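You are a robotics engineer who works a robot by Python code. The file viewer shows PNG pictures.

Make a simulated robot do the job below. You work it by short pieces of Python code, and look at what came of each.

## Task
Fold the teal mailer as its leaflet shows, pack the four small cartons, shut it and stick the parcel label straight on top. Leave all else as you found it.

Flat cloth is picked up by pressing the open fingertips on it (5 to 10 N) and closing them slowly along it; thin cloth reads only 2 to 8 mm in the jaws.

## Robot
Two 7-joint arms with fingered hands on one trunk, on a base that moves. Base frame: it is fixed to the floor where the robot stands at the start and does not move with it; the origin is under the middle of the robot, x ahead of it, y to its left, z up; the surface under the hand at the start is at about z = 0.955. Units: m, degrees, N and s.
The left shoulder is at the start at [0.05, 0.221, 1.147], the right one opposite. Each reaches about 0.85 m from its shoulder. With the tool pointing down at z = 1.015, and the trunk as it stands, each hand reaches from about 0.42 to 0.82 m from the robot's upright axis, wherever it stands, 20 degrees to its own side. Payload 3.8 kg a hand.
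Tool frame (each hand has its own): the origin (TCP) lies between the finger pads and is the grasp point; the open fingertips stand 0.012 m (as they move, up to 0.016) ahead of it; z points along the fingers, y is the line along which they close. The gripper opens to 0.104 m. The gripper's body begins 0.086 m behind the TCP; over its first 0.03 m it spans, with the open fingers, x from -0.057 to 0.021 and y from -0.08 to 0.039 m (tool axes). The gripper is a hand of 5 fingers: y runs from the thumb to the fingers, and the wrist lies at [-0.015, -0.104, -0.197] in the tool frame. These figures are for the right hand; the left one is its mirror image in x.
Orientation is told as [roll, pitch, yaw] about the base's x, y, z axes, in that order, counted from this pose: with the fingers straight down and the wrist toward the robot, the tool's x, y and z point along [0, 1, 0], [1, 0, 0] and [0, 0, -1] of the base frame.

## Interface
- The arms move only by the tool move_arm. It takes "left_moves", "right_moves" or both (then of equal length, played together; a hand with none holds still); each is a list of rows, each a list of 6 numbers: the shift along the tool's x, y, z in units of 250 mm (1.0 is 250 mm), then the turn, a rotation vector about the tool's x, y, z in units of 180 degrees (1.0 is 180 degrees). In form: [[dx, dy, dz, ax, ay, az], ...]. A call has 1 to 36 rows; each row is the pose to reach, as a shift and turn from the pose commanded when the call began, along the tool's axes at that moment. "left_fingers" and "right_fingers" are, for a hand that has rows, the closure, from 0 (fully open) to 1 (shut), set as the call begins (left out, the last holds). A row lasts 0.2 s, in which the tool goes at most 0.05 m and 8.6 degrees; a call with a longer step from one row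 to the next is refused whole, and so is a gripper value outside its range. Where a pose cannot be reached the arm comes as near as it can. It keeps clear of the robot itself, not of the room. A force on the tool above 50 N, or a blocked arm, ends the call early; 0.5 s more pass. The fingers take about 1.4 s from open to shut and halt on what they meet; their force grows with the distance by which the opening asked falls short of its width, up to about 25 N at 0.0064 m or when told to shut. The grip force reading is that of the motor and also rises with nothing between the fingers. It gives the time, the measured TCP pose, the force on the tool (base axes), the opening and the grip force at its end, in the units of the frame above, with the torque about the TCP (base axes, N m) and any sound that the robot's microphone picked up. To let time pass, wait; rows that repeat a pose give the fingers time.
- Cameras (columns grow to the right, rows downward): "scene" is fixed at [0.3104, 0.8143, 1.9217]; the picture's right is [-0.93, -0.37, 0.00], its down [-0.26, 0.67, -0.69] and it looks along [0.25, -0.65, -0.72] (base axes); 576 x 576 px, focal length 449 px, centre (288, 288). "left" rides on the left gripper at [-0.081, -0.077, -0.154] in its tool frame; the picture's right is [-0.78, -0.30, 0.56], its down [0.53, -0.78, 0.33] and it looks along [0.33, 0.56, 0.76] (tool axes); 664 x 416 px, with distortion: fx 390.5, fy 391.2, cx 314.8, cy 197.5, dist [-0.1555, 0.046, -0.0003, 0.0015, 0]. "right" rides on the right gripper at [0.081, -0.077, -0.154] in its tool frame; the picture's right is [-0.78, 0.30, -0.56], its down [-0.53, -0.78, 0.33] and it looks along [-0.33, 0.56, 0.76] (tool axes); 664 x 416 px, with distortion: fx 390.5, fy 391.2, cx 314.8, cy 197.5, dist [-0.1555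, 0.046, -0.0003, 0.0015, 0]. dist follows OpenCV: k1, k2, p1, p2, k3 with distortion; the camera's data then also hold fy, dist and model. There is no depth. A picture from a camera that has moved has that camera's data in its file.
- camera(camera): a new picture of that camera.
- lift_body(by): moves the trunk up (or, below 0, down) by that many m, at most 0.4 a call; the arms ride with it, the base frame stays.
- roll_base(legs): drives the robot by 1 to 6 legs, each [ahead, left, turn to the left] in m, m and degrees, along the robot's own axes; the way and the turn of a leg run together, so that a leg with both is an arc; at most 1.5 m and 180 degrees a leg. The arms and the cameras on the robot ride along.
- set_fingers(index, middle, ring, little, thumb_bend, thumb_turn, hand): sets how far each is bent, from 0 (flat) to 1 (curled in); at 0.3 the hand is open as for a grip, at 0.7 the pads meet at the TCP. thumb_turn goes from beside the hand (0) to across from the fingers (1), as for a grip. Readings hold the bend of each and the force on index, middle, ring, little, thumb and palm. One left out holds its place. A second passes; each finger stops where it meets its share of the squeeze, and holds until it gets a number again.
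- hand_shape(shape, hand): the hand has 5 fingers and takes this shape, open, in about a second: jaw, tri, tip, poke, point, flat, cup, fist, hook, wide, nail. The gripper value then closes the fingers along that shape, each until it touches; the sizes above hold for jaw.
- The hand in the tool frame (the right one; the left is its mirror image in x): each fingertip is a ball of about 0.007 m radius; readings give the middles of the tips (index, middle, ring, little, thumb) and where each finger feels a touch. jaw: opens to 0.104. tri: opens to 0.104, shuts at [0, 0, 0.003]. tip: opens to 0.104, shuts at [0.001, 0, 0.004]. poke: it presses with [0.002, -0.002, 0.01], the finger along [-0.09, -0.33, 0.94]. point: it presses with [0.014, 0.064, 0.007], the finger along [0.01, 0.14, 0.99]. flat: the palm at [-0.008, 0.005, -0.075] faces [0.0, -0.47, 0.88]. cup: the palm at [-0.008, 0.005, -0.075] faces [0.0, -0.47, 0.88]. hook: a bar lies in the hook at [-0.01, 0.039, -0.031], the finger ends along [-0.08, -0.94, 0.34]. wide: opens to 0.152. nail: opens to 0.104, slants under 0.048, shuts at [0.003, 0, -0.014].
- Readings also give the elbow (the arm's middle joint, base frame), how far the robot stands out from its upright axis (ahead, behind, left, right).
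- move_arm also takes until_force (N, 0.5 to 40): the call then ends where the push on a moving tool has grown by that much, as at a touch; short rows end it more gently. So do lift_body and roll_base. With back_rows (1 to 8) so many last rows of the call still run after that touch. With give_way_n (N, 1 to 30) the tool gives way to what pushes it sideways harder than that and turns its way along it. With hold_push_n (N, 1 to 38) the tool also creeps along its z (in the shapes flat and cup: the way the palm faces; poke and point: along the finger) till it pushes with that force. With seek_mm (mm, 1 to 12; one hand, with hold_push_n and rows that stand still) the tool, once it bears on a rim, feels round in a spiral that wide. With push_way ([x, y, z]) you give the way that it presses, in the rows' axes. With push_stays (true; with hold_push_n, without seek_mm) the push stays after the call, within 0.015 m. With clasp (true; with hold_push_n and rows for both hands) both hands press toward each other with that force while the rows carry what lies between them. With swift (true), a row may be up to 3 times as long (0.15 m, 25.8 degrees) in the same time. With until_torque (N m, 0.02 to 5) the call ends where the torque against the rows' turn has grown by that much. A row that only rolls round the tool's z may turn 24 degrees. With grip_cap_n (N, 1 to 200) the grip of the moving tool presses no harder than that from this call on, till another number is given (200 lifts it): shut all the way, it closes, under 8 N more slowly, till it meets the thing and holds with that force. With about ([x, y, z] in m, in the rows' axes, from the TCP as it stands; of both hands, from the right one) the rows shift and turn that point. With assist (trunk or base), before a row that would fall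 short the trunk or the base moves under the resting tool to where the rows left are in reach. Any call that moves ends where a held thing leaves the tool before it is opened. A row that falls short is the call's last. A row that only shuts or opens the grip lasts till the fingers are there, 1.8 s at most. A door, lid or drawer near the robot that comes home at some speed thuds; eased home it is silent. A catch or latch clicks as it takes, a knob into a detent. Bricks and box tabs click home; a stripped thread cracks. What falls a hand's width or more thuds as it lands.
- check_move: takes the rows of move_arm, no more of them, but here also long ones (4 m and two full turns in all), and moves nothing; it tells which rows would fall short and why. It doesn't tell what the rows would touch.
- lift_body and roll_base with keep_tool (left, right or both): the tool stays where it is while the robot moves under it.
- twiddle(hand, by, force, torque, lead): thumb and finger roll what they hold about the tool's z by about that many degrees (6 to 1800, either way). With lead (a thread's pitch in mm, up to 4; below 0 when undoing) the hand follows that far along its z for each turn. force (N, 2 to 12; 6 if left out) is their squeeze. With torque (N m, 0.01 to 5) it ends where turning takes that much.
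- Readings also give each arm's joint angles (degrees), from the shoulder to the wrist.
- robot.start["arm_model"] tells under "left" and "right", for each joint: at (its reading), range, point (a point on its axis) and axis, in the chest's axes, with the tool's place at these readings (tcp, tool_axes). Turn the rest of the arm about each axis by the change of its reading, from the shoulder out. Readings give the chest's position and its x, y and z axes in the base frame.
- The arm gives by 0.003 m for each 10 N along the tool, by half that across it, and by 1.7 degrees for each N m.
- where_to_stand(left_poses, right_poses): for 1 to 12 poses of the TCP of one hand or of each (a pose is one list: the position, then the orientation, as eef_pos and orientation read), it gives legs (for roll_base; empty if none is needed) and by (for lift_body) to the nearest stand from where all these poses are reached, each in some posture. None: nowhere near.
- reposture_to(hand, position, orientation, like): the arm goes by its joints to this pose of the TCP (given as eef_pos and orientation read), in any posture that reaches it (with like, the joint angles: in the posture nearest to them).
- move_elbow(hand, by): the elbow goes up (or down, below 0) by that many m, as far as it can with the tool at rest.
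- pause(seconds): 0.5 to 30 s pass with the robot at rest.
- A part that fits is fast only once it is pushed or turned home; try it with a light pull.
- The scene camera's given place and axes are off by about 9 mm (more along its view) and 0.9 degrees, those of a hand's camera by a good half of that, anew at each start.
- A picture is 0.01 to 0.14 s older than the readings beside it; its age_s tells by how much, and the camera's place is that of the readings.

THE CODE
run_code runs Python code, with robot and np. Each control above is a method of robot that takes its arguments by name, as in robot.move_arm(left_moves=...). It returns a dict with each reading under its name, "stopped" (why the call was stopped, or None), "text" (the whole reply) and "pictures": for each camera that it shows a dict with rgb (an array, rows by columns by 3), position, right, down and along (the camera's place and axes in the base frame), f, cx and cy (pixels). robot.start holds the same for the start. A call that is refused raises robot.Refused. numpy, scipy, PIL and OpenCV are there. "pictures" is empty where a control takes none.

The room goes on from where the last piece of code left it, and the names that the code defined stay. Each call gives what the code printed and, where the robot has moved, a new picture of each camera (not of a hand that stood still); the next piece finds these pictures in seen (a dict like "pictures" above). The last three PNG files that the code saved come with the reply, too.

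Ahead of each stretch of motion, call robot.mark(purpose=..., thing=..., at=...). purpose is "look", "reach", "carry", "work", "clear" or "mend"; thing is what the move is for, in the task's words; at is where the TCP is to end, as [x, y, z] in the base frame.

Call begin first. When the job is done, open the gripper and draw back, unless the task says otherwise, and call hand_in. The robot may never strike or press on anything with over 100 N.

Request:
begin()

```text
The code runs in /workdir/runs/start0.
time_s: 0.0
left_eef_pos: [0.4825, 0.2052, 1.212]
left_orientation: [0.1, -0.1, 0.0]
left_wrist_force: [0.4, 0.8, 0.0]
left_moment: [-0.03, -0.01, -0.02]
left_opening: 0.1038
left_grip_force: 0.0
left_shape: jaw
left_bend: [0.3, 0.3, 0.3, 0.3, 0.3, 0.97]
left_finger forces: [0.1, 0.0, 0.1, 0.0, 0.0, 0.1]
left_fingertips: [[-0.0053, 0.0577, 0.0023], [0.0106, 0.0597, 0.0037], [0.0279, 0.06, 0.0], [0.0429, 0.0572, -0.0189], [0.0002, -0.0592, 0.0016]]
left_joint angles: [97.3, 45.1, -40.8, 106.5, 68.9, -115.2, 45.3]
left_elbow: [0.273, 0.4123, 1.1656]
right_eef_pos: [0.4636, -0.1784, 1.1465]
right_orientation: [-0.1, 0.0, 0.0]
right_wrist_force: [0.0, 0.2, -0.5]
right_moment: [0.02, -0.01, -0.05]
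right_opening: 0.1033
right_grip_force: 0.2
right_shape: jaw
right_bend: [0.3, 0.3, 0.3, 0.3, 0.3, 0.97]
right_finger forces: [0.1, 0.0, 0.0, 0.0, 0.0, 0.0]
right_fingertips: [[0.0064, 0.0577, 0.0028], [-0.0115, 0.0582, 0.0038], [-0.0281, 0.0593, -0.0001], [-0.0433, 0.057, -0.0195], [0.0004, -0.059, 0.0017]]
right_joint angles: [87.7, 47.9, -41.1, 118.9, -112.7, 111.8, -126.7]
right_elbow: [0.2613, -0.4269, 1.1308]
trunk travel left (down, up): [-0.225, 0.231]
robot x, y, heading: [0.0004, 0.0017, 0.2]
stands out: [0.558, 0.316, 0.494, 0.503]
chest position: [0.0111, -0.0005, 1.1526]
chest axes: [[0.99, 0.0, -0.1411], [0.0, 1.0, 0.0], [0.1411, 0.0, 0.99]]
at 0 s; pictures: scene, right, left
```

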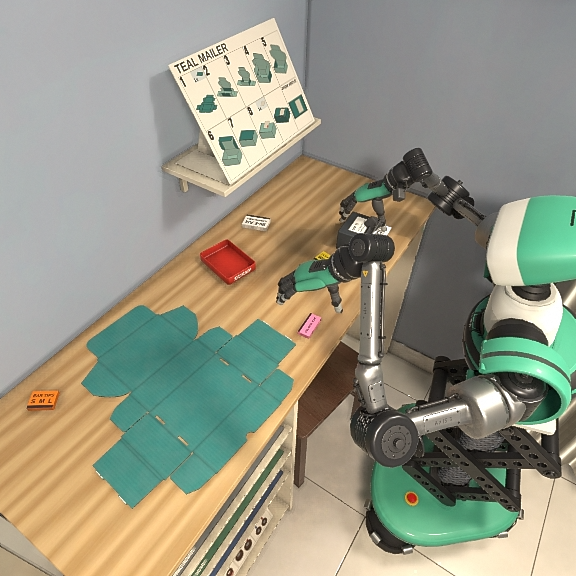

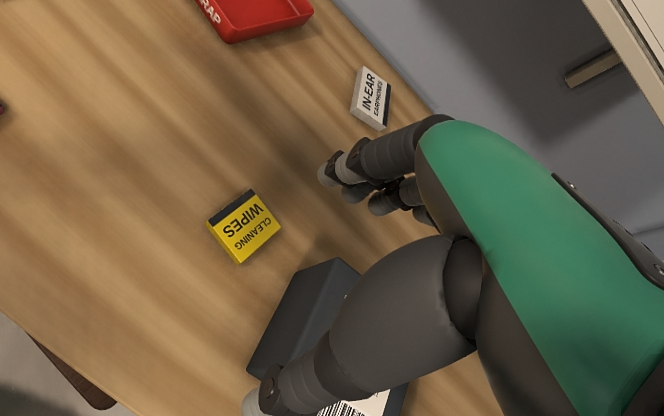

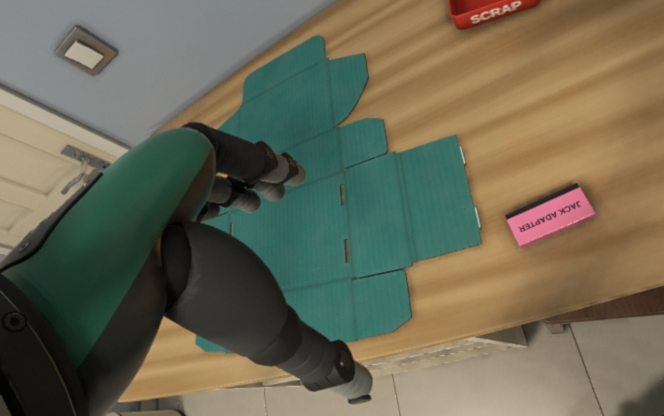

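```python
from PIL import Image
import cv2
print(robot.start.keys())
P=robot.start['pictures']
for k,v in P.items():
    print(k,{a:b for a,b in v.items() if a!='rgb'}, v['rgb'].shape)
def crop(img,box,s,name):
    x0,y0,x1,y1=box
    im=Image.fromarray(img[y0:y1,x0:x1]).resize((int((x1-x0)*s),int((y1-y0)*s)),Image.LANCZOS)
    im.save(name)
# average several scene pics
ims=[robot.camera(camera='scene')['pictures']['scene']['rgb'].astype(float) for i in range(8)]
av=np.mean(ims,0).round().astype(np.uint8)
crop(av,(155,10,335,200),6,'leaf.png')
crop(av,(60,290,310,520),4.5,'blank.png')
crop(av,(190,140,450,350),4.5,'rest.png')
print(robot.start['arm_model'])
```

```text
dict_keys(['stopped', 'text', 'time_s', 'left_eef_pos', 'left_orientation', 'left_wrist_force', 'left_moment', 'left_opening', 'left_grip_force', 'left_shape', 'left_bend', 'left_finger forces', 'left_fingertips', 'left_joint angles', 'left_elbow', 'right_eef_pos', 'right_orientation', 'right_wrist_force', 'right_moment', 'right_opening', 'right_grip_force', 'right_shape', 'right_bend', 'right_finger forces', 'right_fingertips', 'right_joint angles', 'right_elbow', 'trunk travel left (down, up)', 'robot x, y, heading', 'stands out', 'chest position', 'chest axes', 'pictures', 'arm_model'])
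scene {'position': array([0.3104, 0.8143, 1.9217]), 'right': array([-0.9305, -0.3663,  0.    ]), 'down': array([-0.2639,  0.6703, -0.6936]), 'along': array([ 0.2541, -0.6454, -0.7204]), 'f': 448.8, 'cx': 288.0, 'cy': 288.0, 'age_s': 0.034} (576, 576, 3)
right {'position': array([ 0.3879, -0.097 ,  1.3001]), 'right': array([ 0.2968, -0.7765,  0.556 ]), 'down': array([-0.7761, -0.5353, -0.3333]), 'along': array([ 0.5564, -0.3326, -0.7614]), 'f': 390.5, 'cx': 314.8, 'cy': 197.5, 'fy': 391.2, 'dist': array([-0.1555,  0.046 , -0.0003,  0.0015,  0.    ]), 'model': 'radial', 'age_s': 0.046} (416, 664, 3)
left {'position': array([0.4055, 0.1233, 1.3677]), 'right': array([-0.2956, -0.7774, -0.5553]), 'down': array([-0.7769,  0.5338, -0.3338]), 'along': array([ 0.5559,  0.3328, -0.7618]), 'f': 390.5, 'cx': 314.8, 'cy': 197.5, 'fy': 391.2, 'dist': array([-0.1555,  0.046 , -0.0003,  0.0015,  0.    ]), 'model': 'radial', 'age_s': 0.043} (416, 664, 3)
{'left': {'at': [97.35, 45.07, -40.78, 106.46, 68.94, -115.17, 45.28], 'range': [[-66.0, 170.0], [-23.0, 147.0], [-147.0, 147.0], [2.0, 144.0], [-164.0, 164.0], [-115.0, 115.0], [-172.0, 172.0]], 'point': [[0.0397, 0.1521, 0.0002], [0.0397, 0.2211, 0.0002], [0.101, 0.2831, 0.0082], [0.2549, 0.4142, 0.0506], [0.2934, 0.3629, 0.1388], [0.3264, 0.2195, 0.3064], [0.3654, 0.2195, 0.2676]], 'axis': [[0.0, -1.0, 0.0], [-0.1282, 0.0, 0.9918], [-0.7004, -0.708, -0.0905], [0.6154, -0.5347, -0.5791], [-0.1483, 0.643, -0.7513], [-0.5014, -0.7037, -0.5034], [-0.7084, -0.0001, 0.7058]], 'slides': [False, False, False, False, False, False, False], 'tcp': [0.4576, 0.2045, 0.1259], 'tool_axes': [[-0.0001, 1.0, 0.0], [0.99, 0.0001, 0.1411], [0.1411, 0.0, -0.99]]}, 'right': {'at': [87.73, 47.87, -41.13, 118.92, -112.73, 111.78, -126.67], 'range': [[-66.0,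 170.0], [-23.0, 147.0], [-147.0, 147.0], [2.0, 144.0], [-164.0, 164.0], [-115.0, 115.0], [-172.0, 172.0]], 'point': [[0.0397, -0.1521, 0.0002], [0.0397, -0.2211, 0.0002], [0.0984, -0.2861, -0.0021], [0.2507, -0.4246, 0.0142], [0.289, -0.3593, 0.0927], [0.3176, -0.1932, 0.2387], [0.3566, -0.1932, 0.1999]], 'axis': [[0.0, -1.0, 0.0], [-0.0394, 0.0, -0.9992], [0.6703, -0.7416, -0.0265], [-0.5322, -0.5053, 0.6793], [0.1285, 0.7448, 0.6548], [-0.5662, 0.5972, -0.5682], [0.7084, 0.0, -0.7058]], 'slides': [False, False, False, False, False, False, False], 'tcp': [0.4488, -0.1782, 0.0582], 'tool_axes': [[-0.0001, 1.0, 0.0], [0.99, 0.0001, 0.141], [0.141, 0.0, -0.99]]}}
at 0 s; pictures: leaf.png, blank.png, rest.png
```

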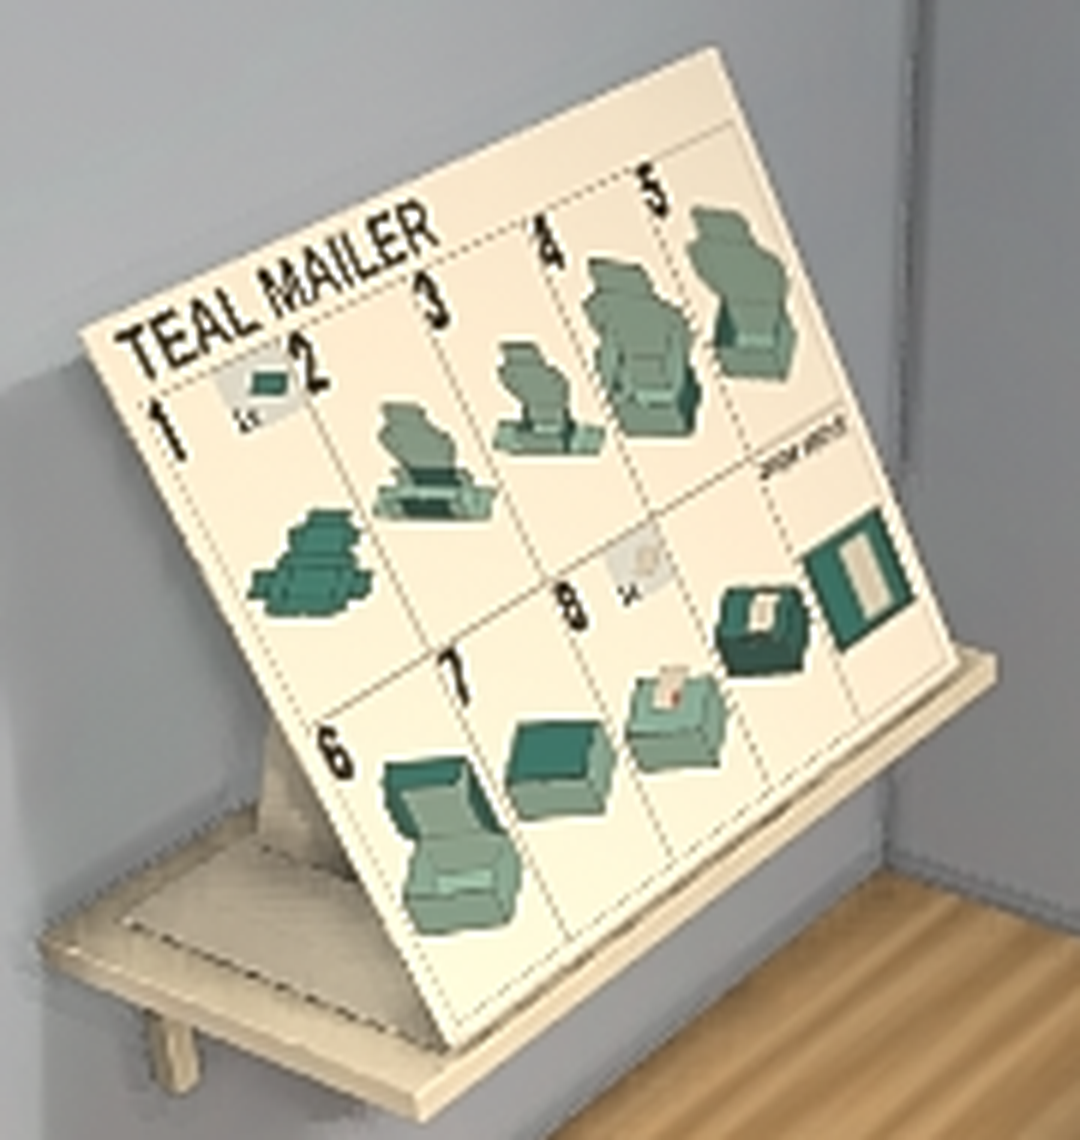

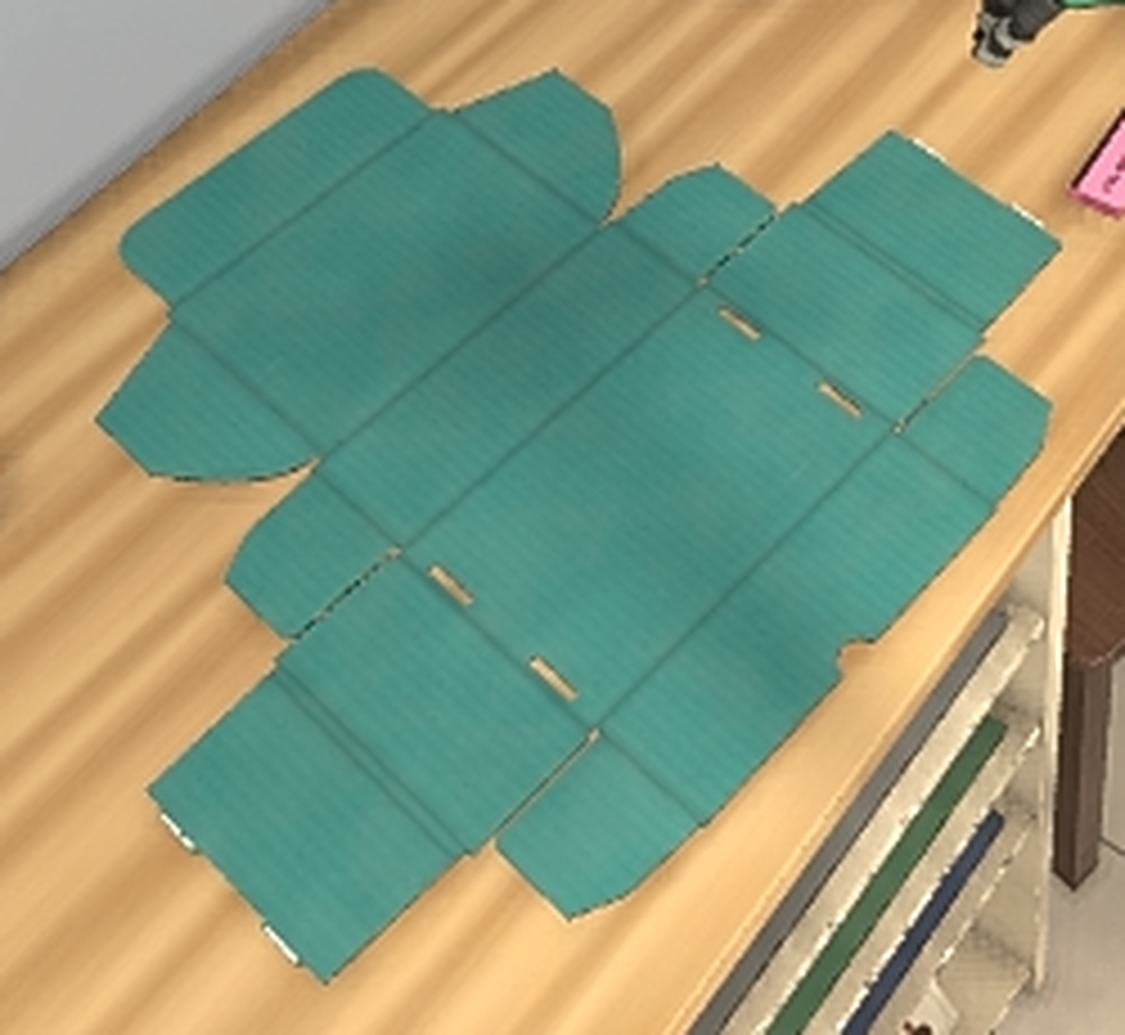

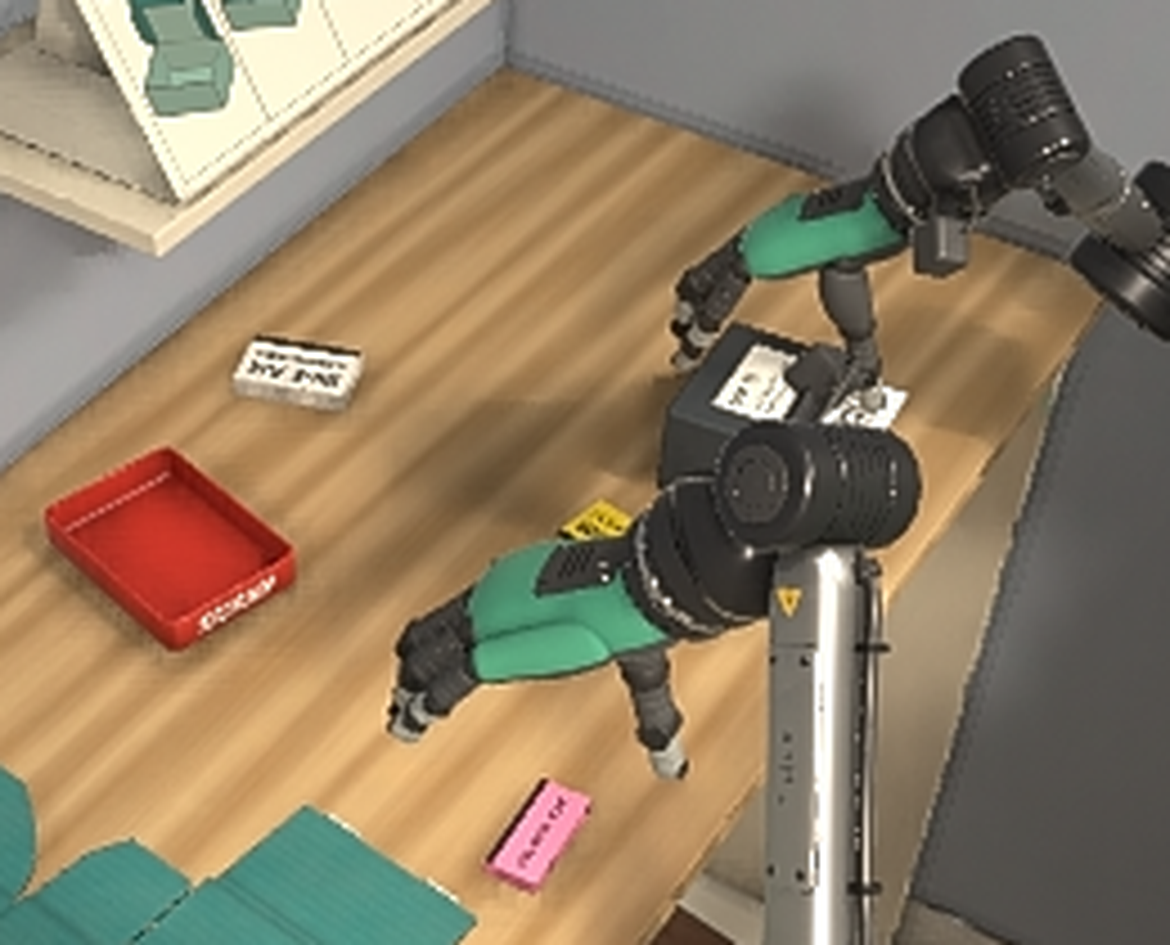

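```python
from scipy.spatial.transform import Rotation as Rot
from PIL import ImageDraw
def camR(c): return np.array([c['right'],c['down'],c['along']])
def proj(c,X):
    X=np.atleast_2d(np.array(X,float)); 
    p=(X-c['position'])@camR(c).T
    x=p[:,0]/p[:,2]; y=p[:,1]/p[:,2]
    if 'dist' in c:
        k1,k2,p1,p2,k3=c['dist']; r2=x*x+y*y
        r2c=np.minimum(r2,3)
        f=1+k1*r2c+k2*r2c*r2c
        x,y=x*f+2*p1*x*y+p2*(r2+2*x*x), y*f+p1*(r2+2*y*y)+2*p2*x*y
    o=np.stack([c['f']*x+c['cx'],c.get('fy',c['f'])*y+c['cy']],1)
    o[p[:,2]<0.005]=-1e4
    return o
def ray(c,uv):
    uv=np.atleast_2d(np.array(uv,float))
    K=np.array([[c['f'],0,c['cx']],[0,c.get('fy',c['f']),c['cy']],[0,0,1]])
    if 'dist' in c:
        n=cv2.undistortPointsIter(uv[:,None,:],K,np.array(c['dist'],float),None,None,(cv2.TERM_CRITERIA_COUNT,50,0))[:,0]
    else: n=np.stack([(uv[:,0]-c['cx'])/c['f'],(uv[:,1]-c['cy'])/c['f']],1)
    d=np.c_[n,np.ones(len(n))]@camR(c)
    return d/np.linalg.norm(d,axis=1,keepdims=True)
def onz(c,uv,z):
    d=ray(c,uv); t=(z-c['position'][2])/d[:,2]
    return c['position']+d*t[:,None]
def topview(c,img,x0,x1,y0,y1,z,res,name,grid=0.05):
    # up = +x, left = +y
    H=int(round((x1-x0)/res));W=int(round((y1-y0)/res))
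    xs=x1-(np.arange(H)+.5)*res; ys=y1-(np.arange(W)+.5)*res
    X=np.stack(list(np.meshgrid(xs,ys,indexing='ij'))+[np.full((H,W),z)],-1).reshape(-1,3)
    uv=proj(c,X).reshape(H,W,2).astype(np.float32)-0.5
    o=cv2.remap(img,uv[...,0],uv[...,1],cv2.INTER_CUBIC)
    im=Image.fromarray(o); d=ImageDraw.Draw(im,'RGBA')
    if grid:
        for x in np.arange(np.ceil(x0/grid)*grid,x1,grid):
            r=(x1-x)/res; d.line([(0,r),(W,r)],fill=(255,255,255,70)); d.text((2,r),'%.2f'%x,fill=(0,0,255,255))
        for y in np.arange(np.ceil(y0/grid)*grid,y1,grid):
            r=(y1-y)/res; d.line([(r,0),(r,H)],fill=(255,255,255,70)); d.text((r,2),'%.2f'%y,fill=(0,0,255,255))
    im.save(name); return o
S0=P['scene']; av0=av.copy(); L0=P['left']; R0=P['right']
topview(S0,av,0.3,1.0,-0.7,1.1,0.955,0.0012,'top.png',0.1)
topview(S0,av,0.35,0.95,0.2,0.9,0.955,0.0006,'top2.png')
src=np.float32([[79,332],[716,46],[960,664],[451,1046]])/6+np.float32([155,10])-0.5
M=cv2.getPerspectiveTransform(src,np.float32([[0,0],[1400,0],[1400,1000],[0,1000]]))
Image.fromarray(cv2.warpPerspective(av,M,(1400,1000),flags=cv2.INTER_CUBIC)).save('leaf.png')
```

```text
at 0 s; pictures: top.png, top2.png, leaf.png
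```

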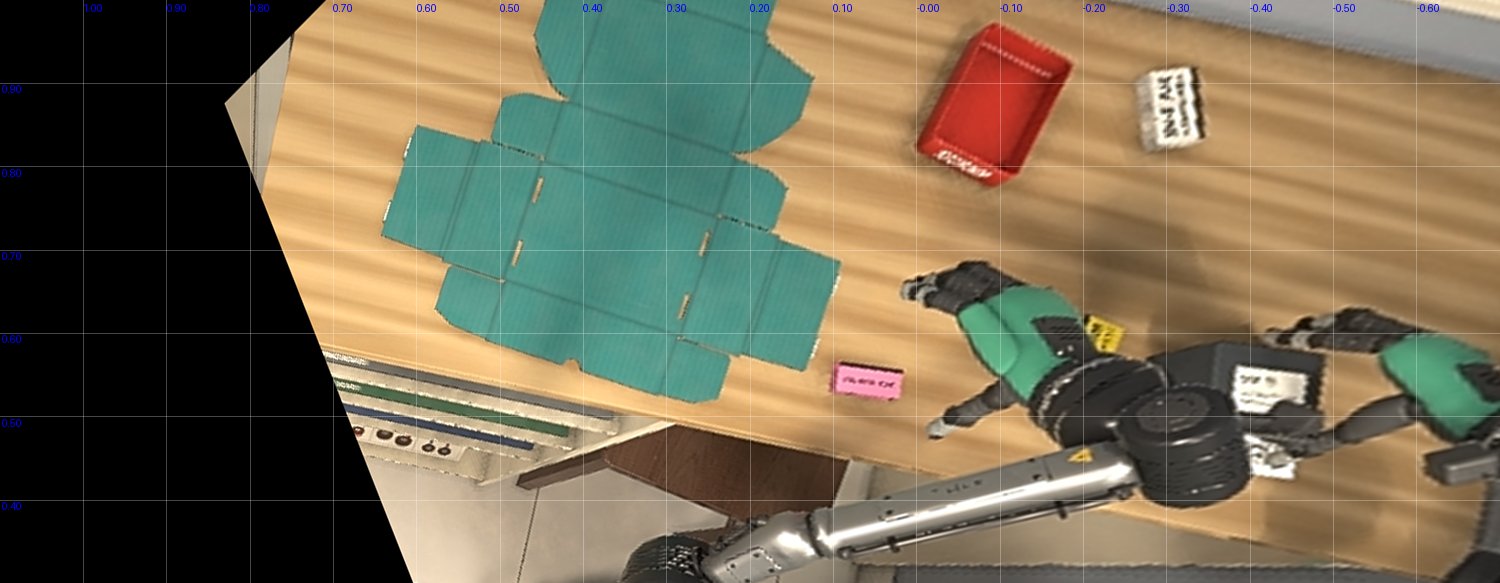

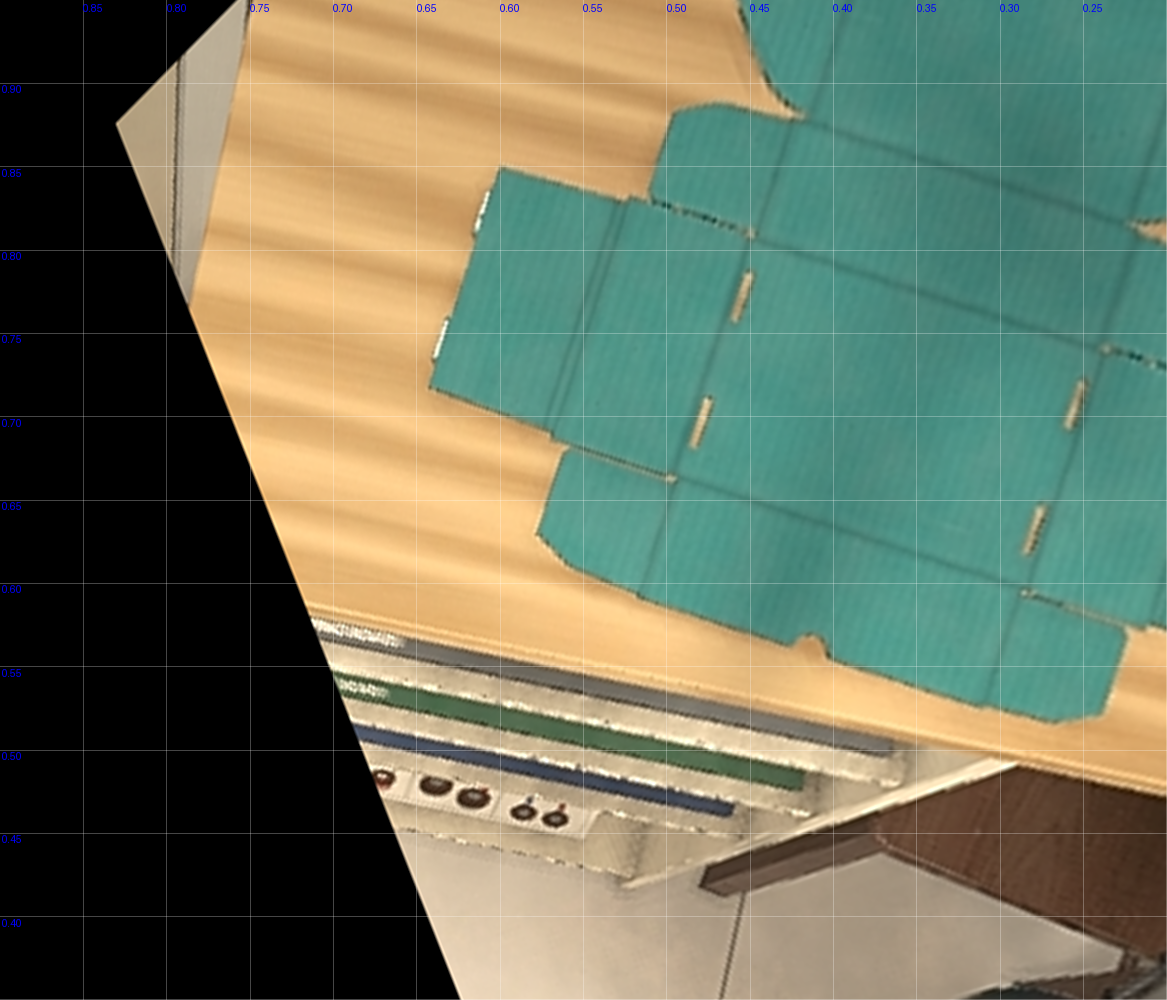

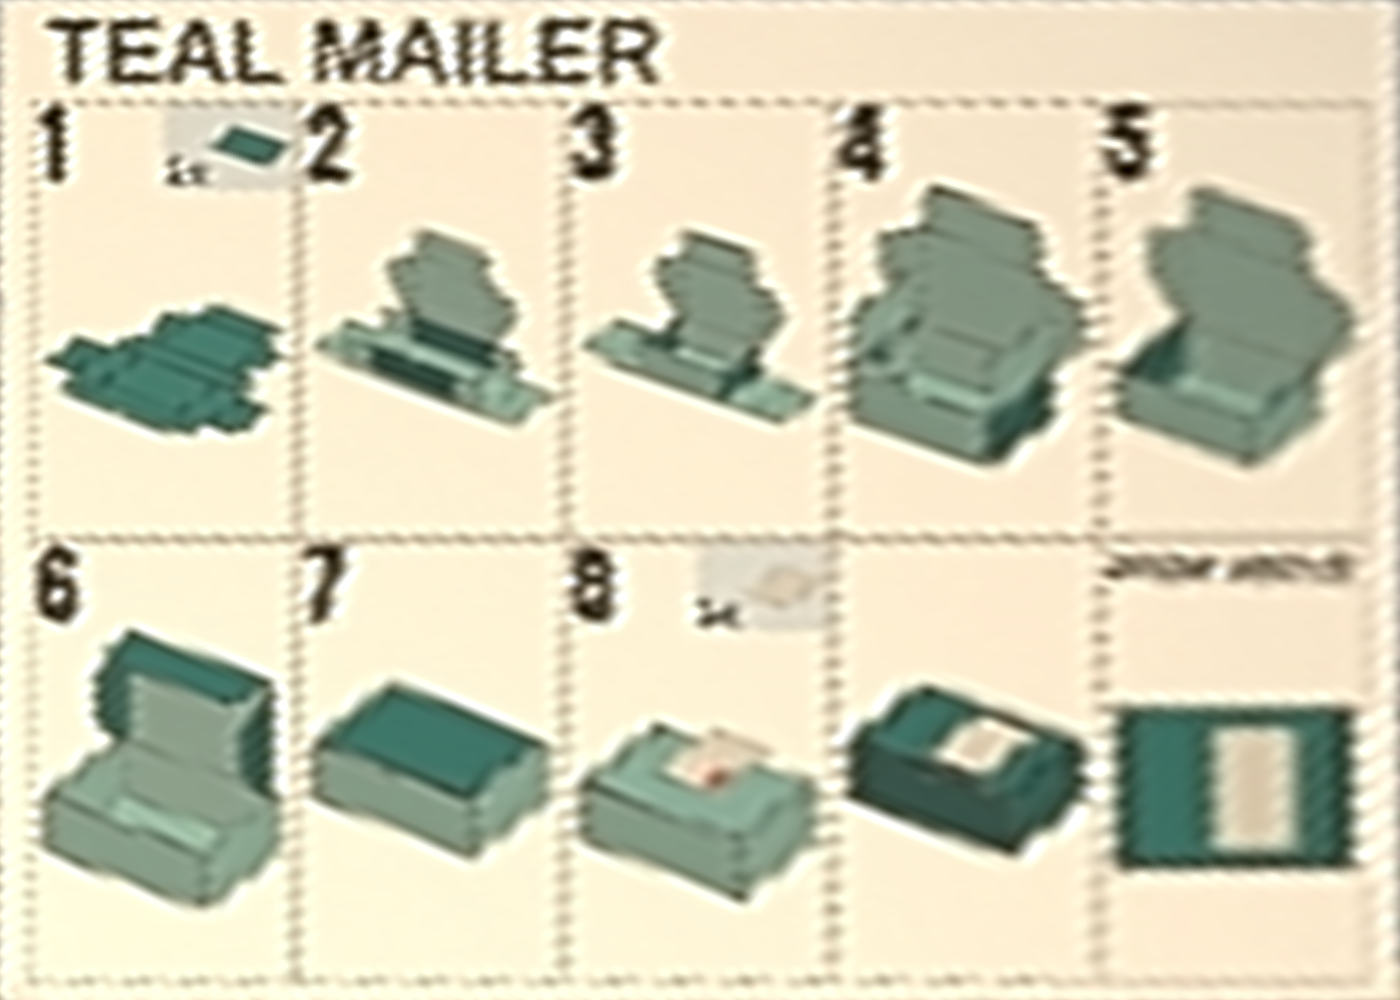

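```python
def avg(cam,n=6):
    ps=[robot.camera(camera=cam)['pictures'][cam] for i in range(n)]
    c=dict(ps[-1]); c['rgb']=np.mean([p['rgb'].astype(float) for p in ps],0).round().astype(np.uint8); return c
L0=avg('left'); R0=avg('right')
topview(S0,av,0.3,1.2,-0.6,0.8,0.955,0.001,'top.png',0.1)
topview(L0,L0['rgb'],0.3,1.2,-0.6,0.8,0.955,0.001,'topL.png',0.1)
topview(R0,R0['rgb'],0.3,1.2,-0.6,0.8,0.955,0.001,'topR.png',0.1)
```

```text
at 0 s; pictures: top.png, topL.png, topR.png
```

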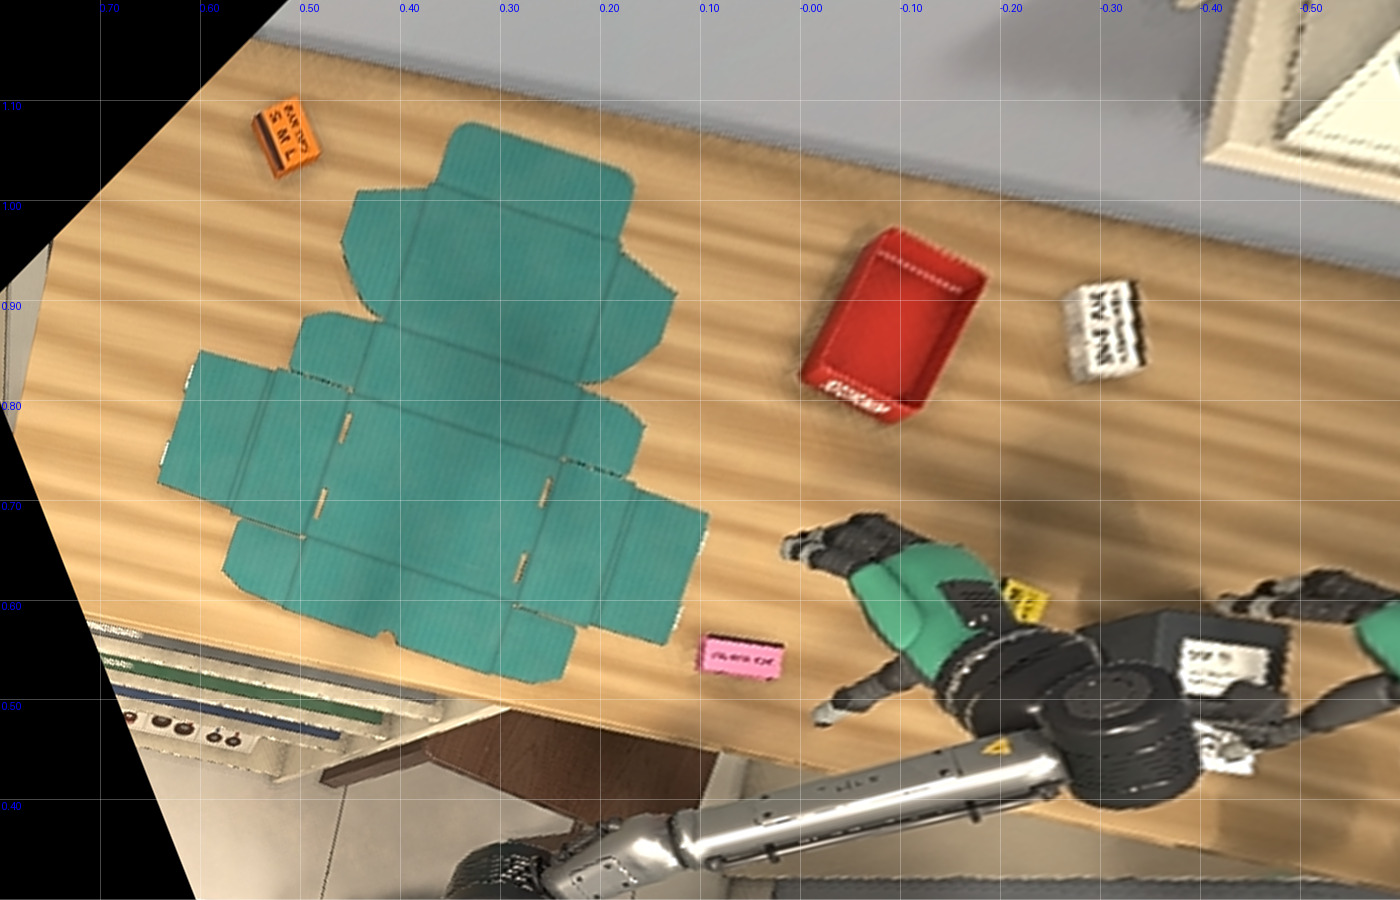

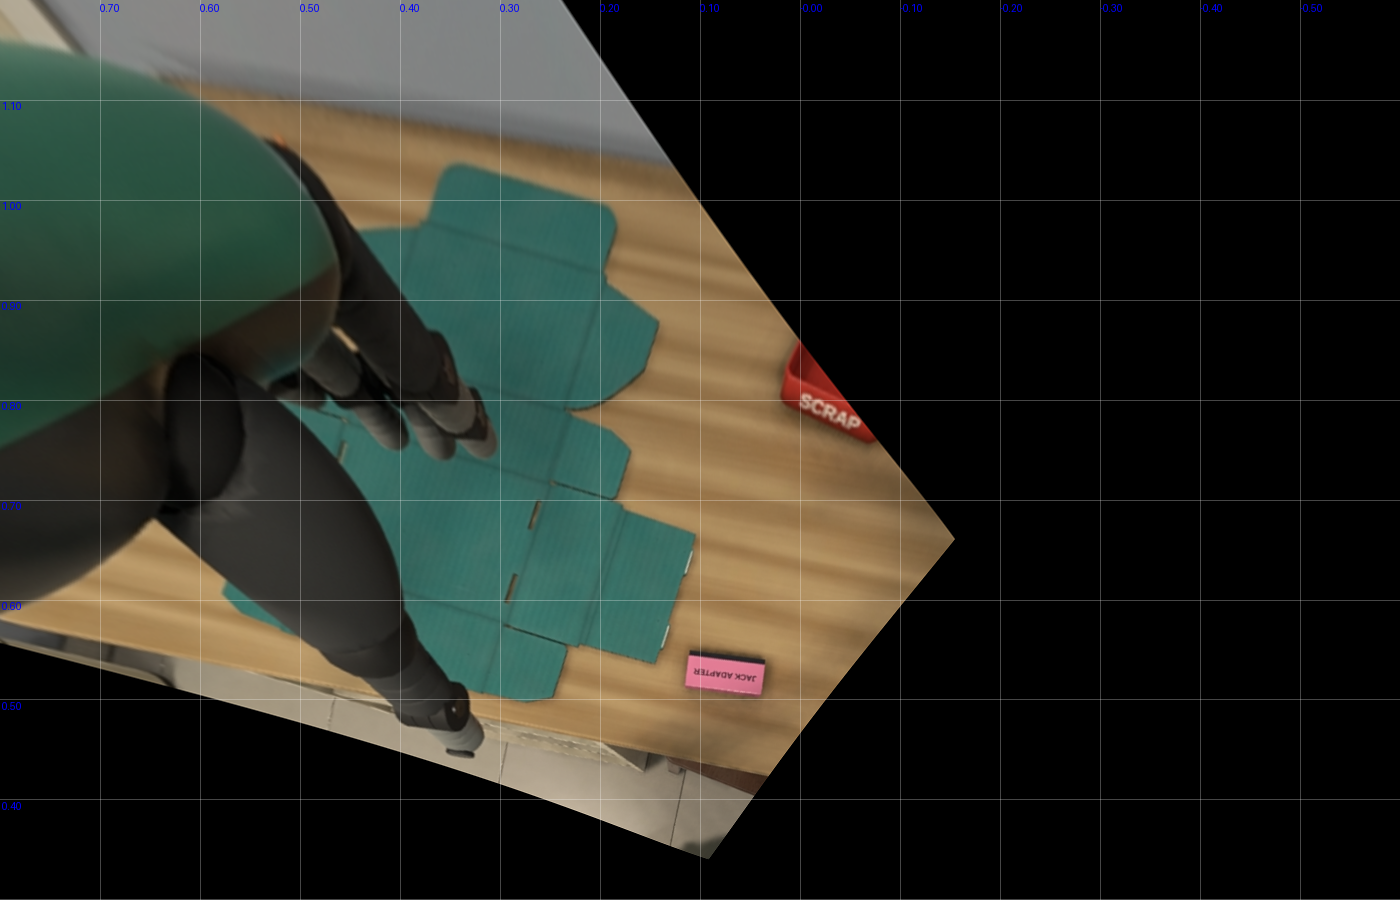

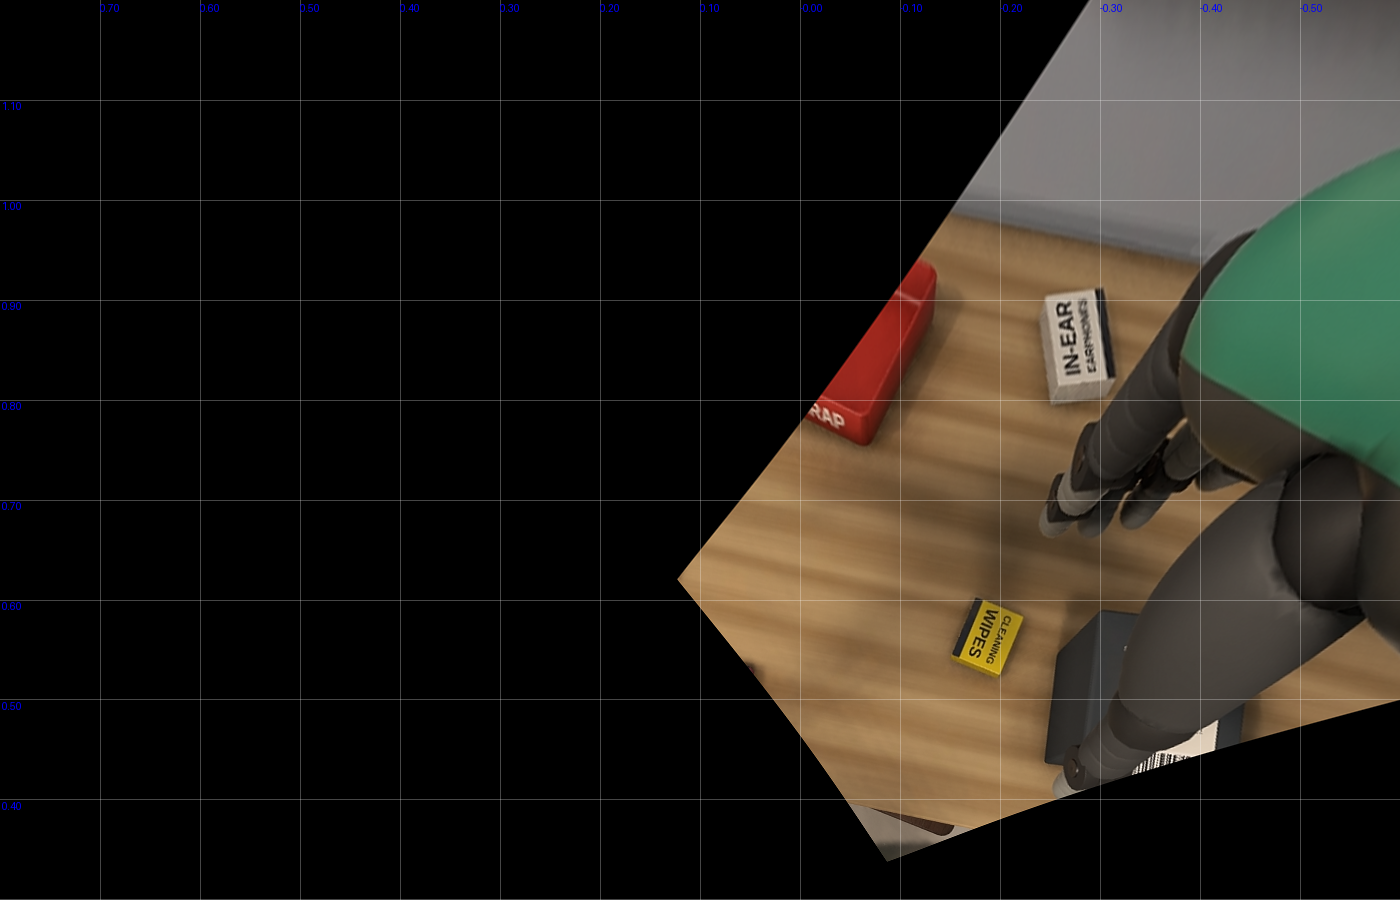

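```python
L0=avg('left',12)
crop(L0['rgb'],(220,20,500,200),5,'a.png')
crop(L0['rgb'],(280,120,520,360),5,'b.png')
crop(R0['rgb'],(200,220,460,416),5,'c.png')
```

```text
at 0 s; pictures: a.png, b.png, c.png
```

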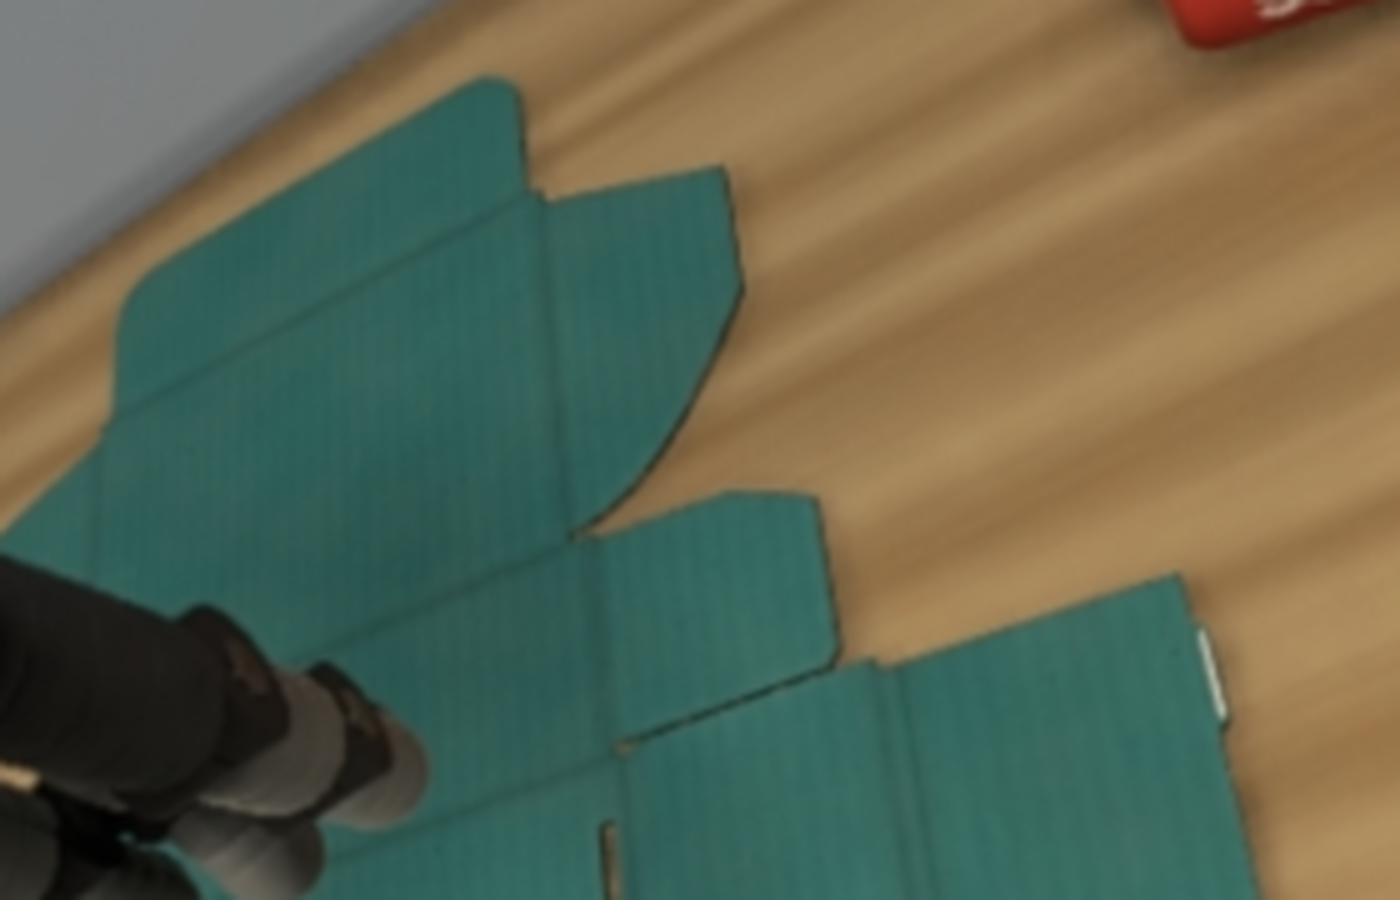

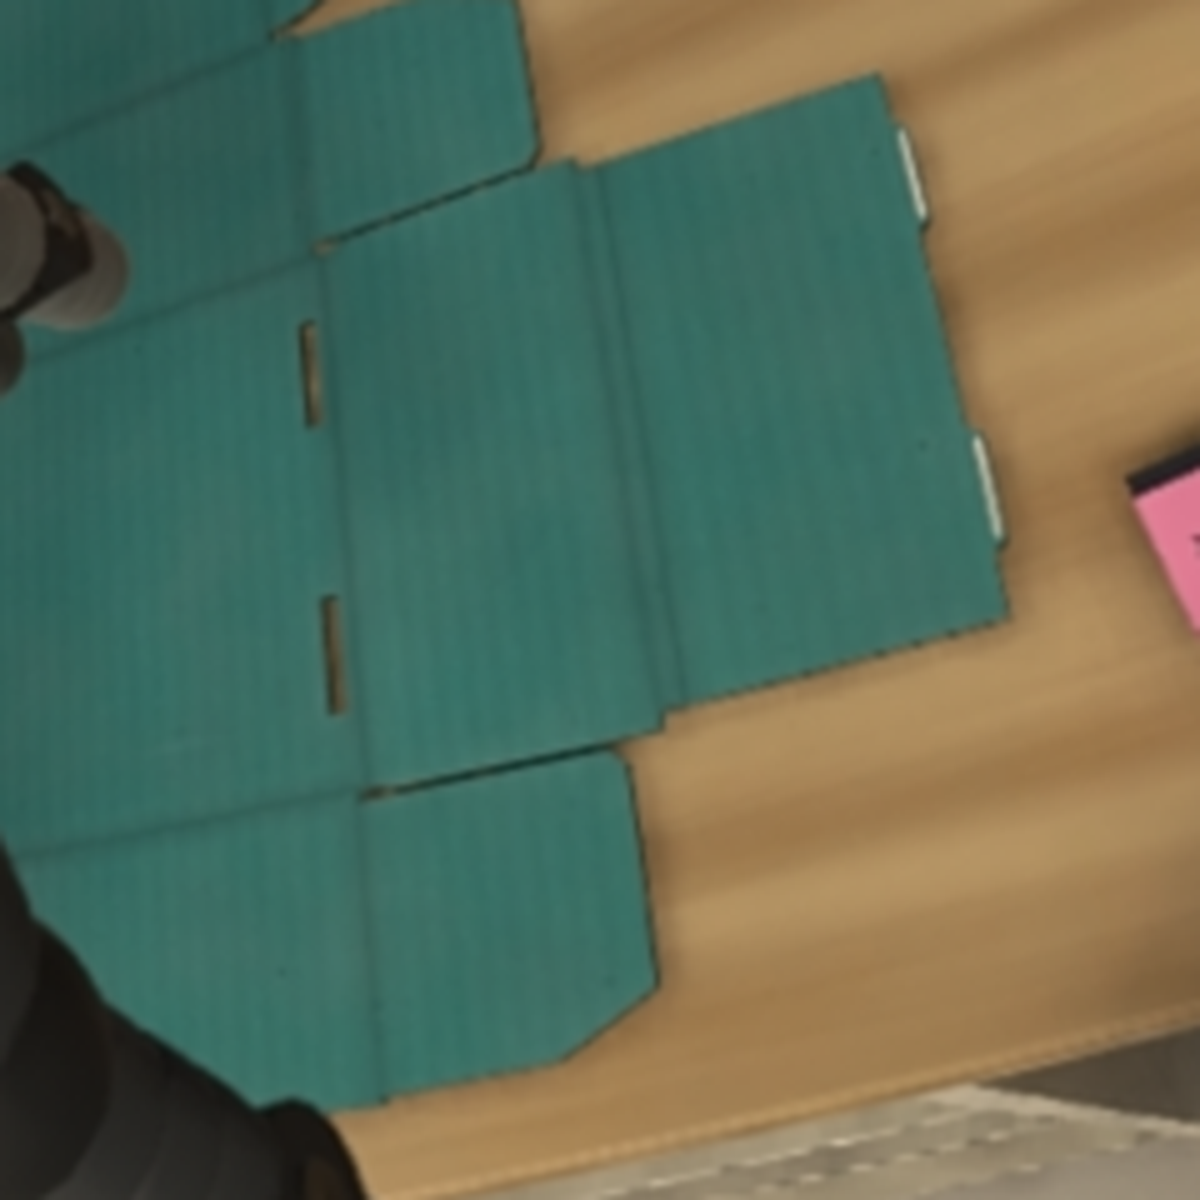

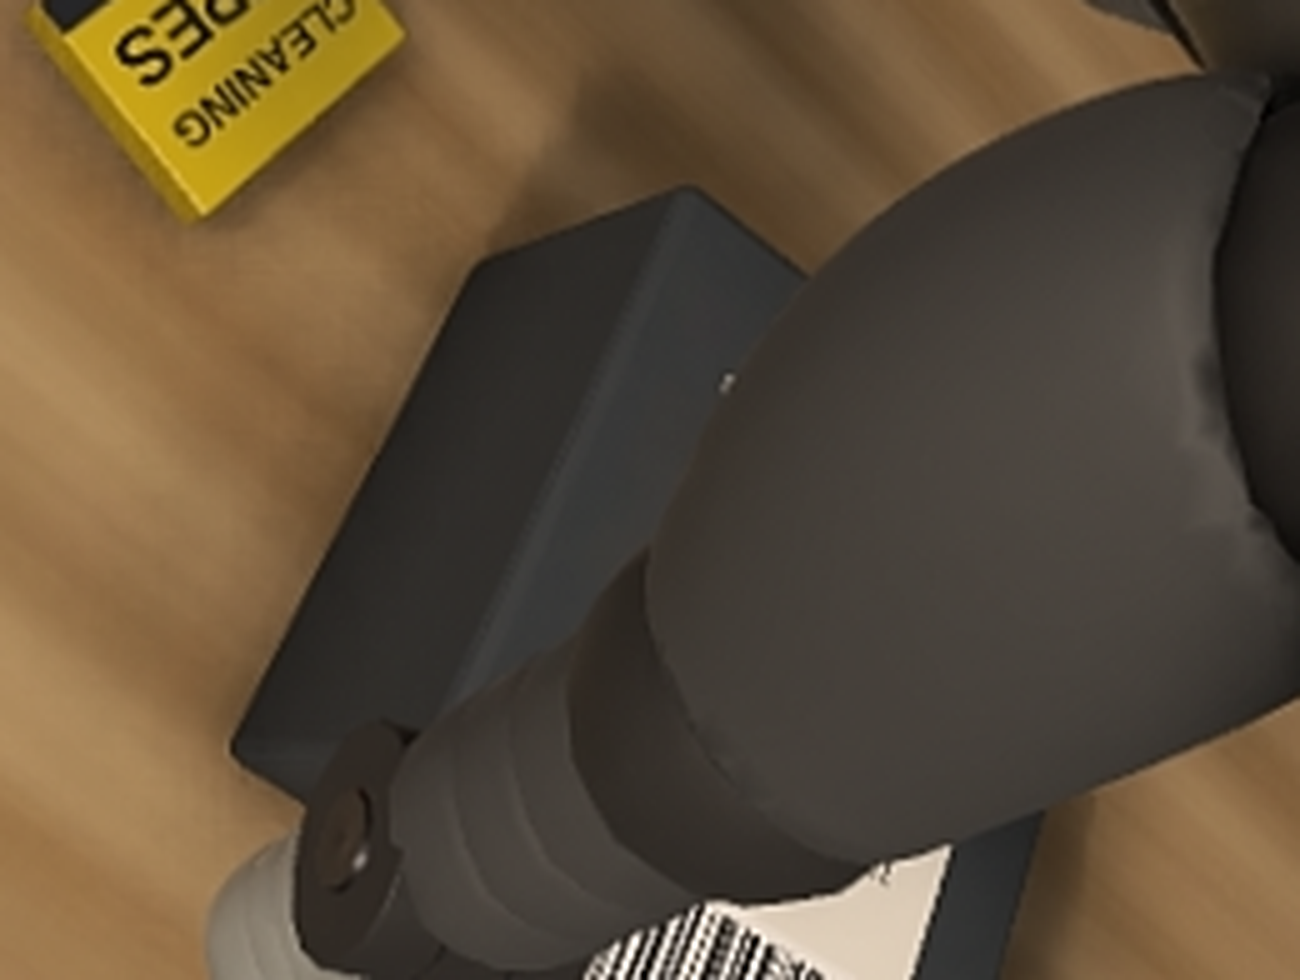

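```python
S0=avg('scene',16)
def gcrop(img,box,s,name,step=10,pts=None,lines=None):
    x0,y0,x1,y1=box
    im=Image.fromarray(img[y0:y1,x0:x1]).resize((int((x1-x0)*s),int((y1-y0)*s)),Image.BICUBIC)
    d=ImageDraw.Draw(im,'RGBA')
    if step:
        for x in range(int(np.ceil(x0/step)*step),x1,step):
            d.line([((x-x0)*s,0),((x-x0)*s,6)],fill=(0,0,255,255)); d.text(((x-x0)*s+2,6),str(x),fill=(0,0,255,255))
        for y in range(int(np.ceil(y0/step)*step),y1,step):
            d.line([(0,(y-y0)*s),(6,(y-y0)*s)],fill=(0,0,255,255)); d.text((8,(y-y0)*s-4),str(y),fill=(0,0,255,255))
    if lines is not None:
        for l in lines:
            col=(255,0,0,200)
            if isinstance(l,tuple): l,col=l
            l=np.array(l)
            if (l<-5000).any(): continue
            d.line([tuple((p-[x0,y0])*s) for p in l],fill=col,width=1)
    if pts is not None:
        for p in pts:
            a,b=(np.array(p)-[x0,y0])*s; d.ellipse([a-3,b-3,a+3,b+3],outline=(255,0,0,255))
    im.save(name)
gcrop(S0['rgb'],(170,295,305,420),9,'a.png')
gcrop(S0['rgb'],(85,385,255,515),8,'b.png')
gcrop(S0['rgb'],(70,295,210,410),9,'c.png')
```

```text
at 0 s; pictures: a.png, b.png, c.png
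```

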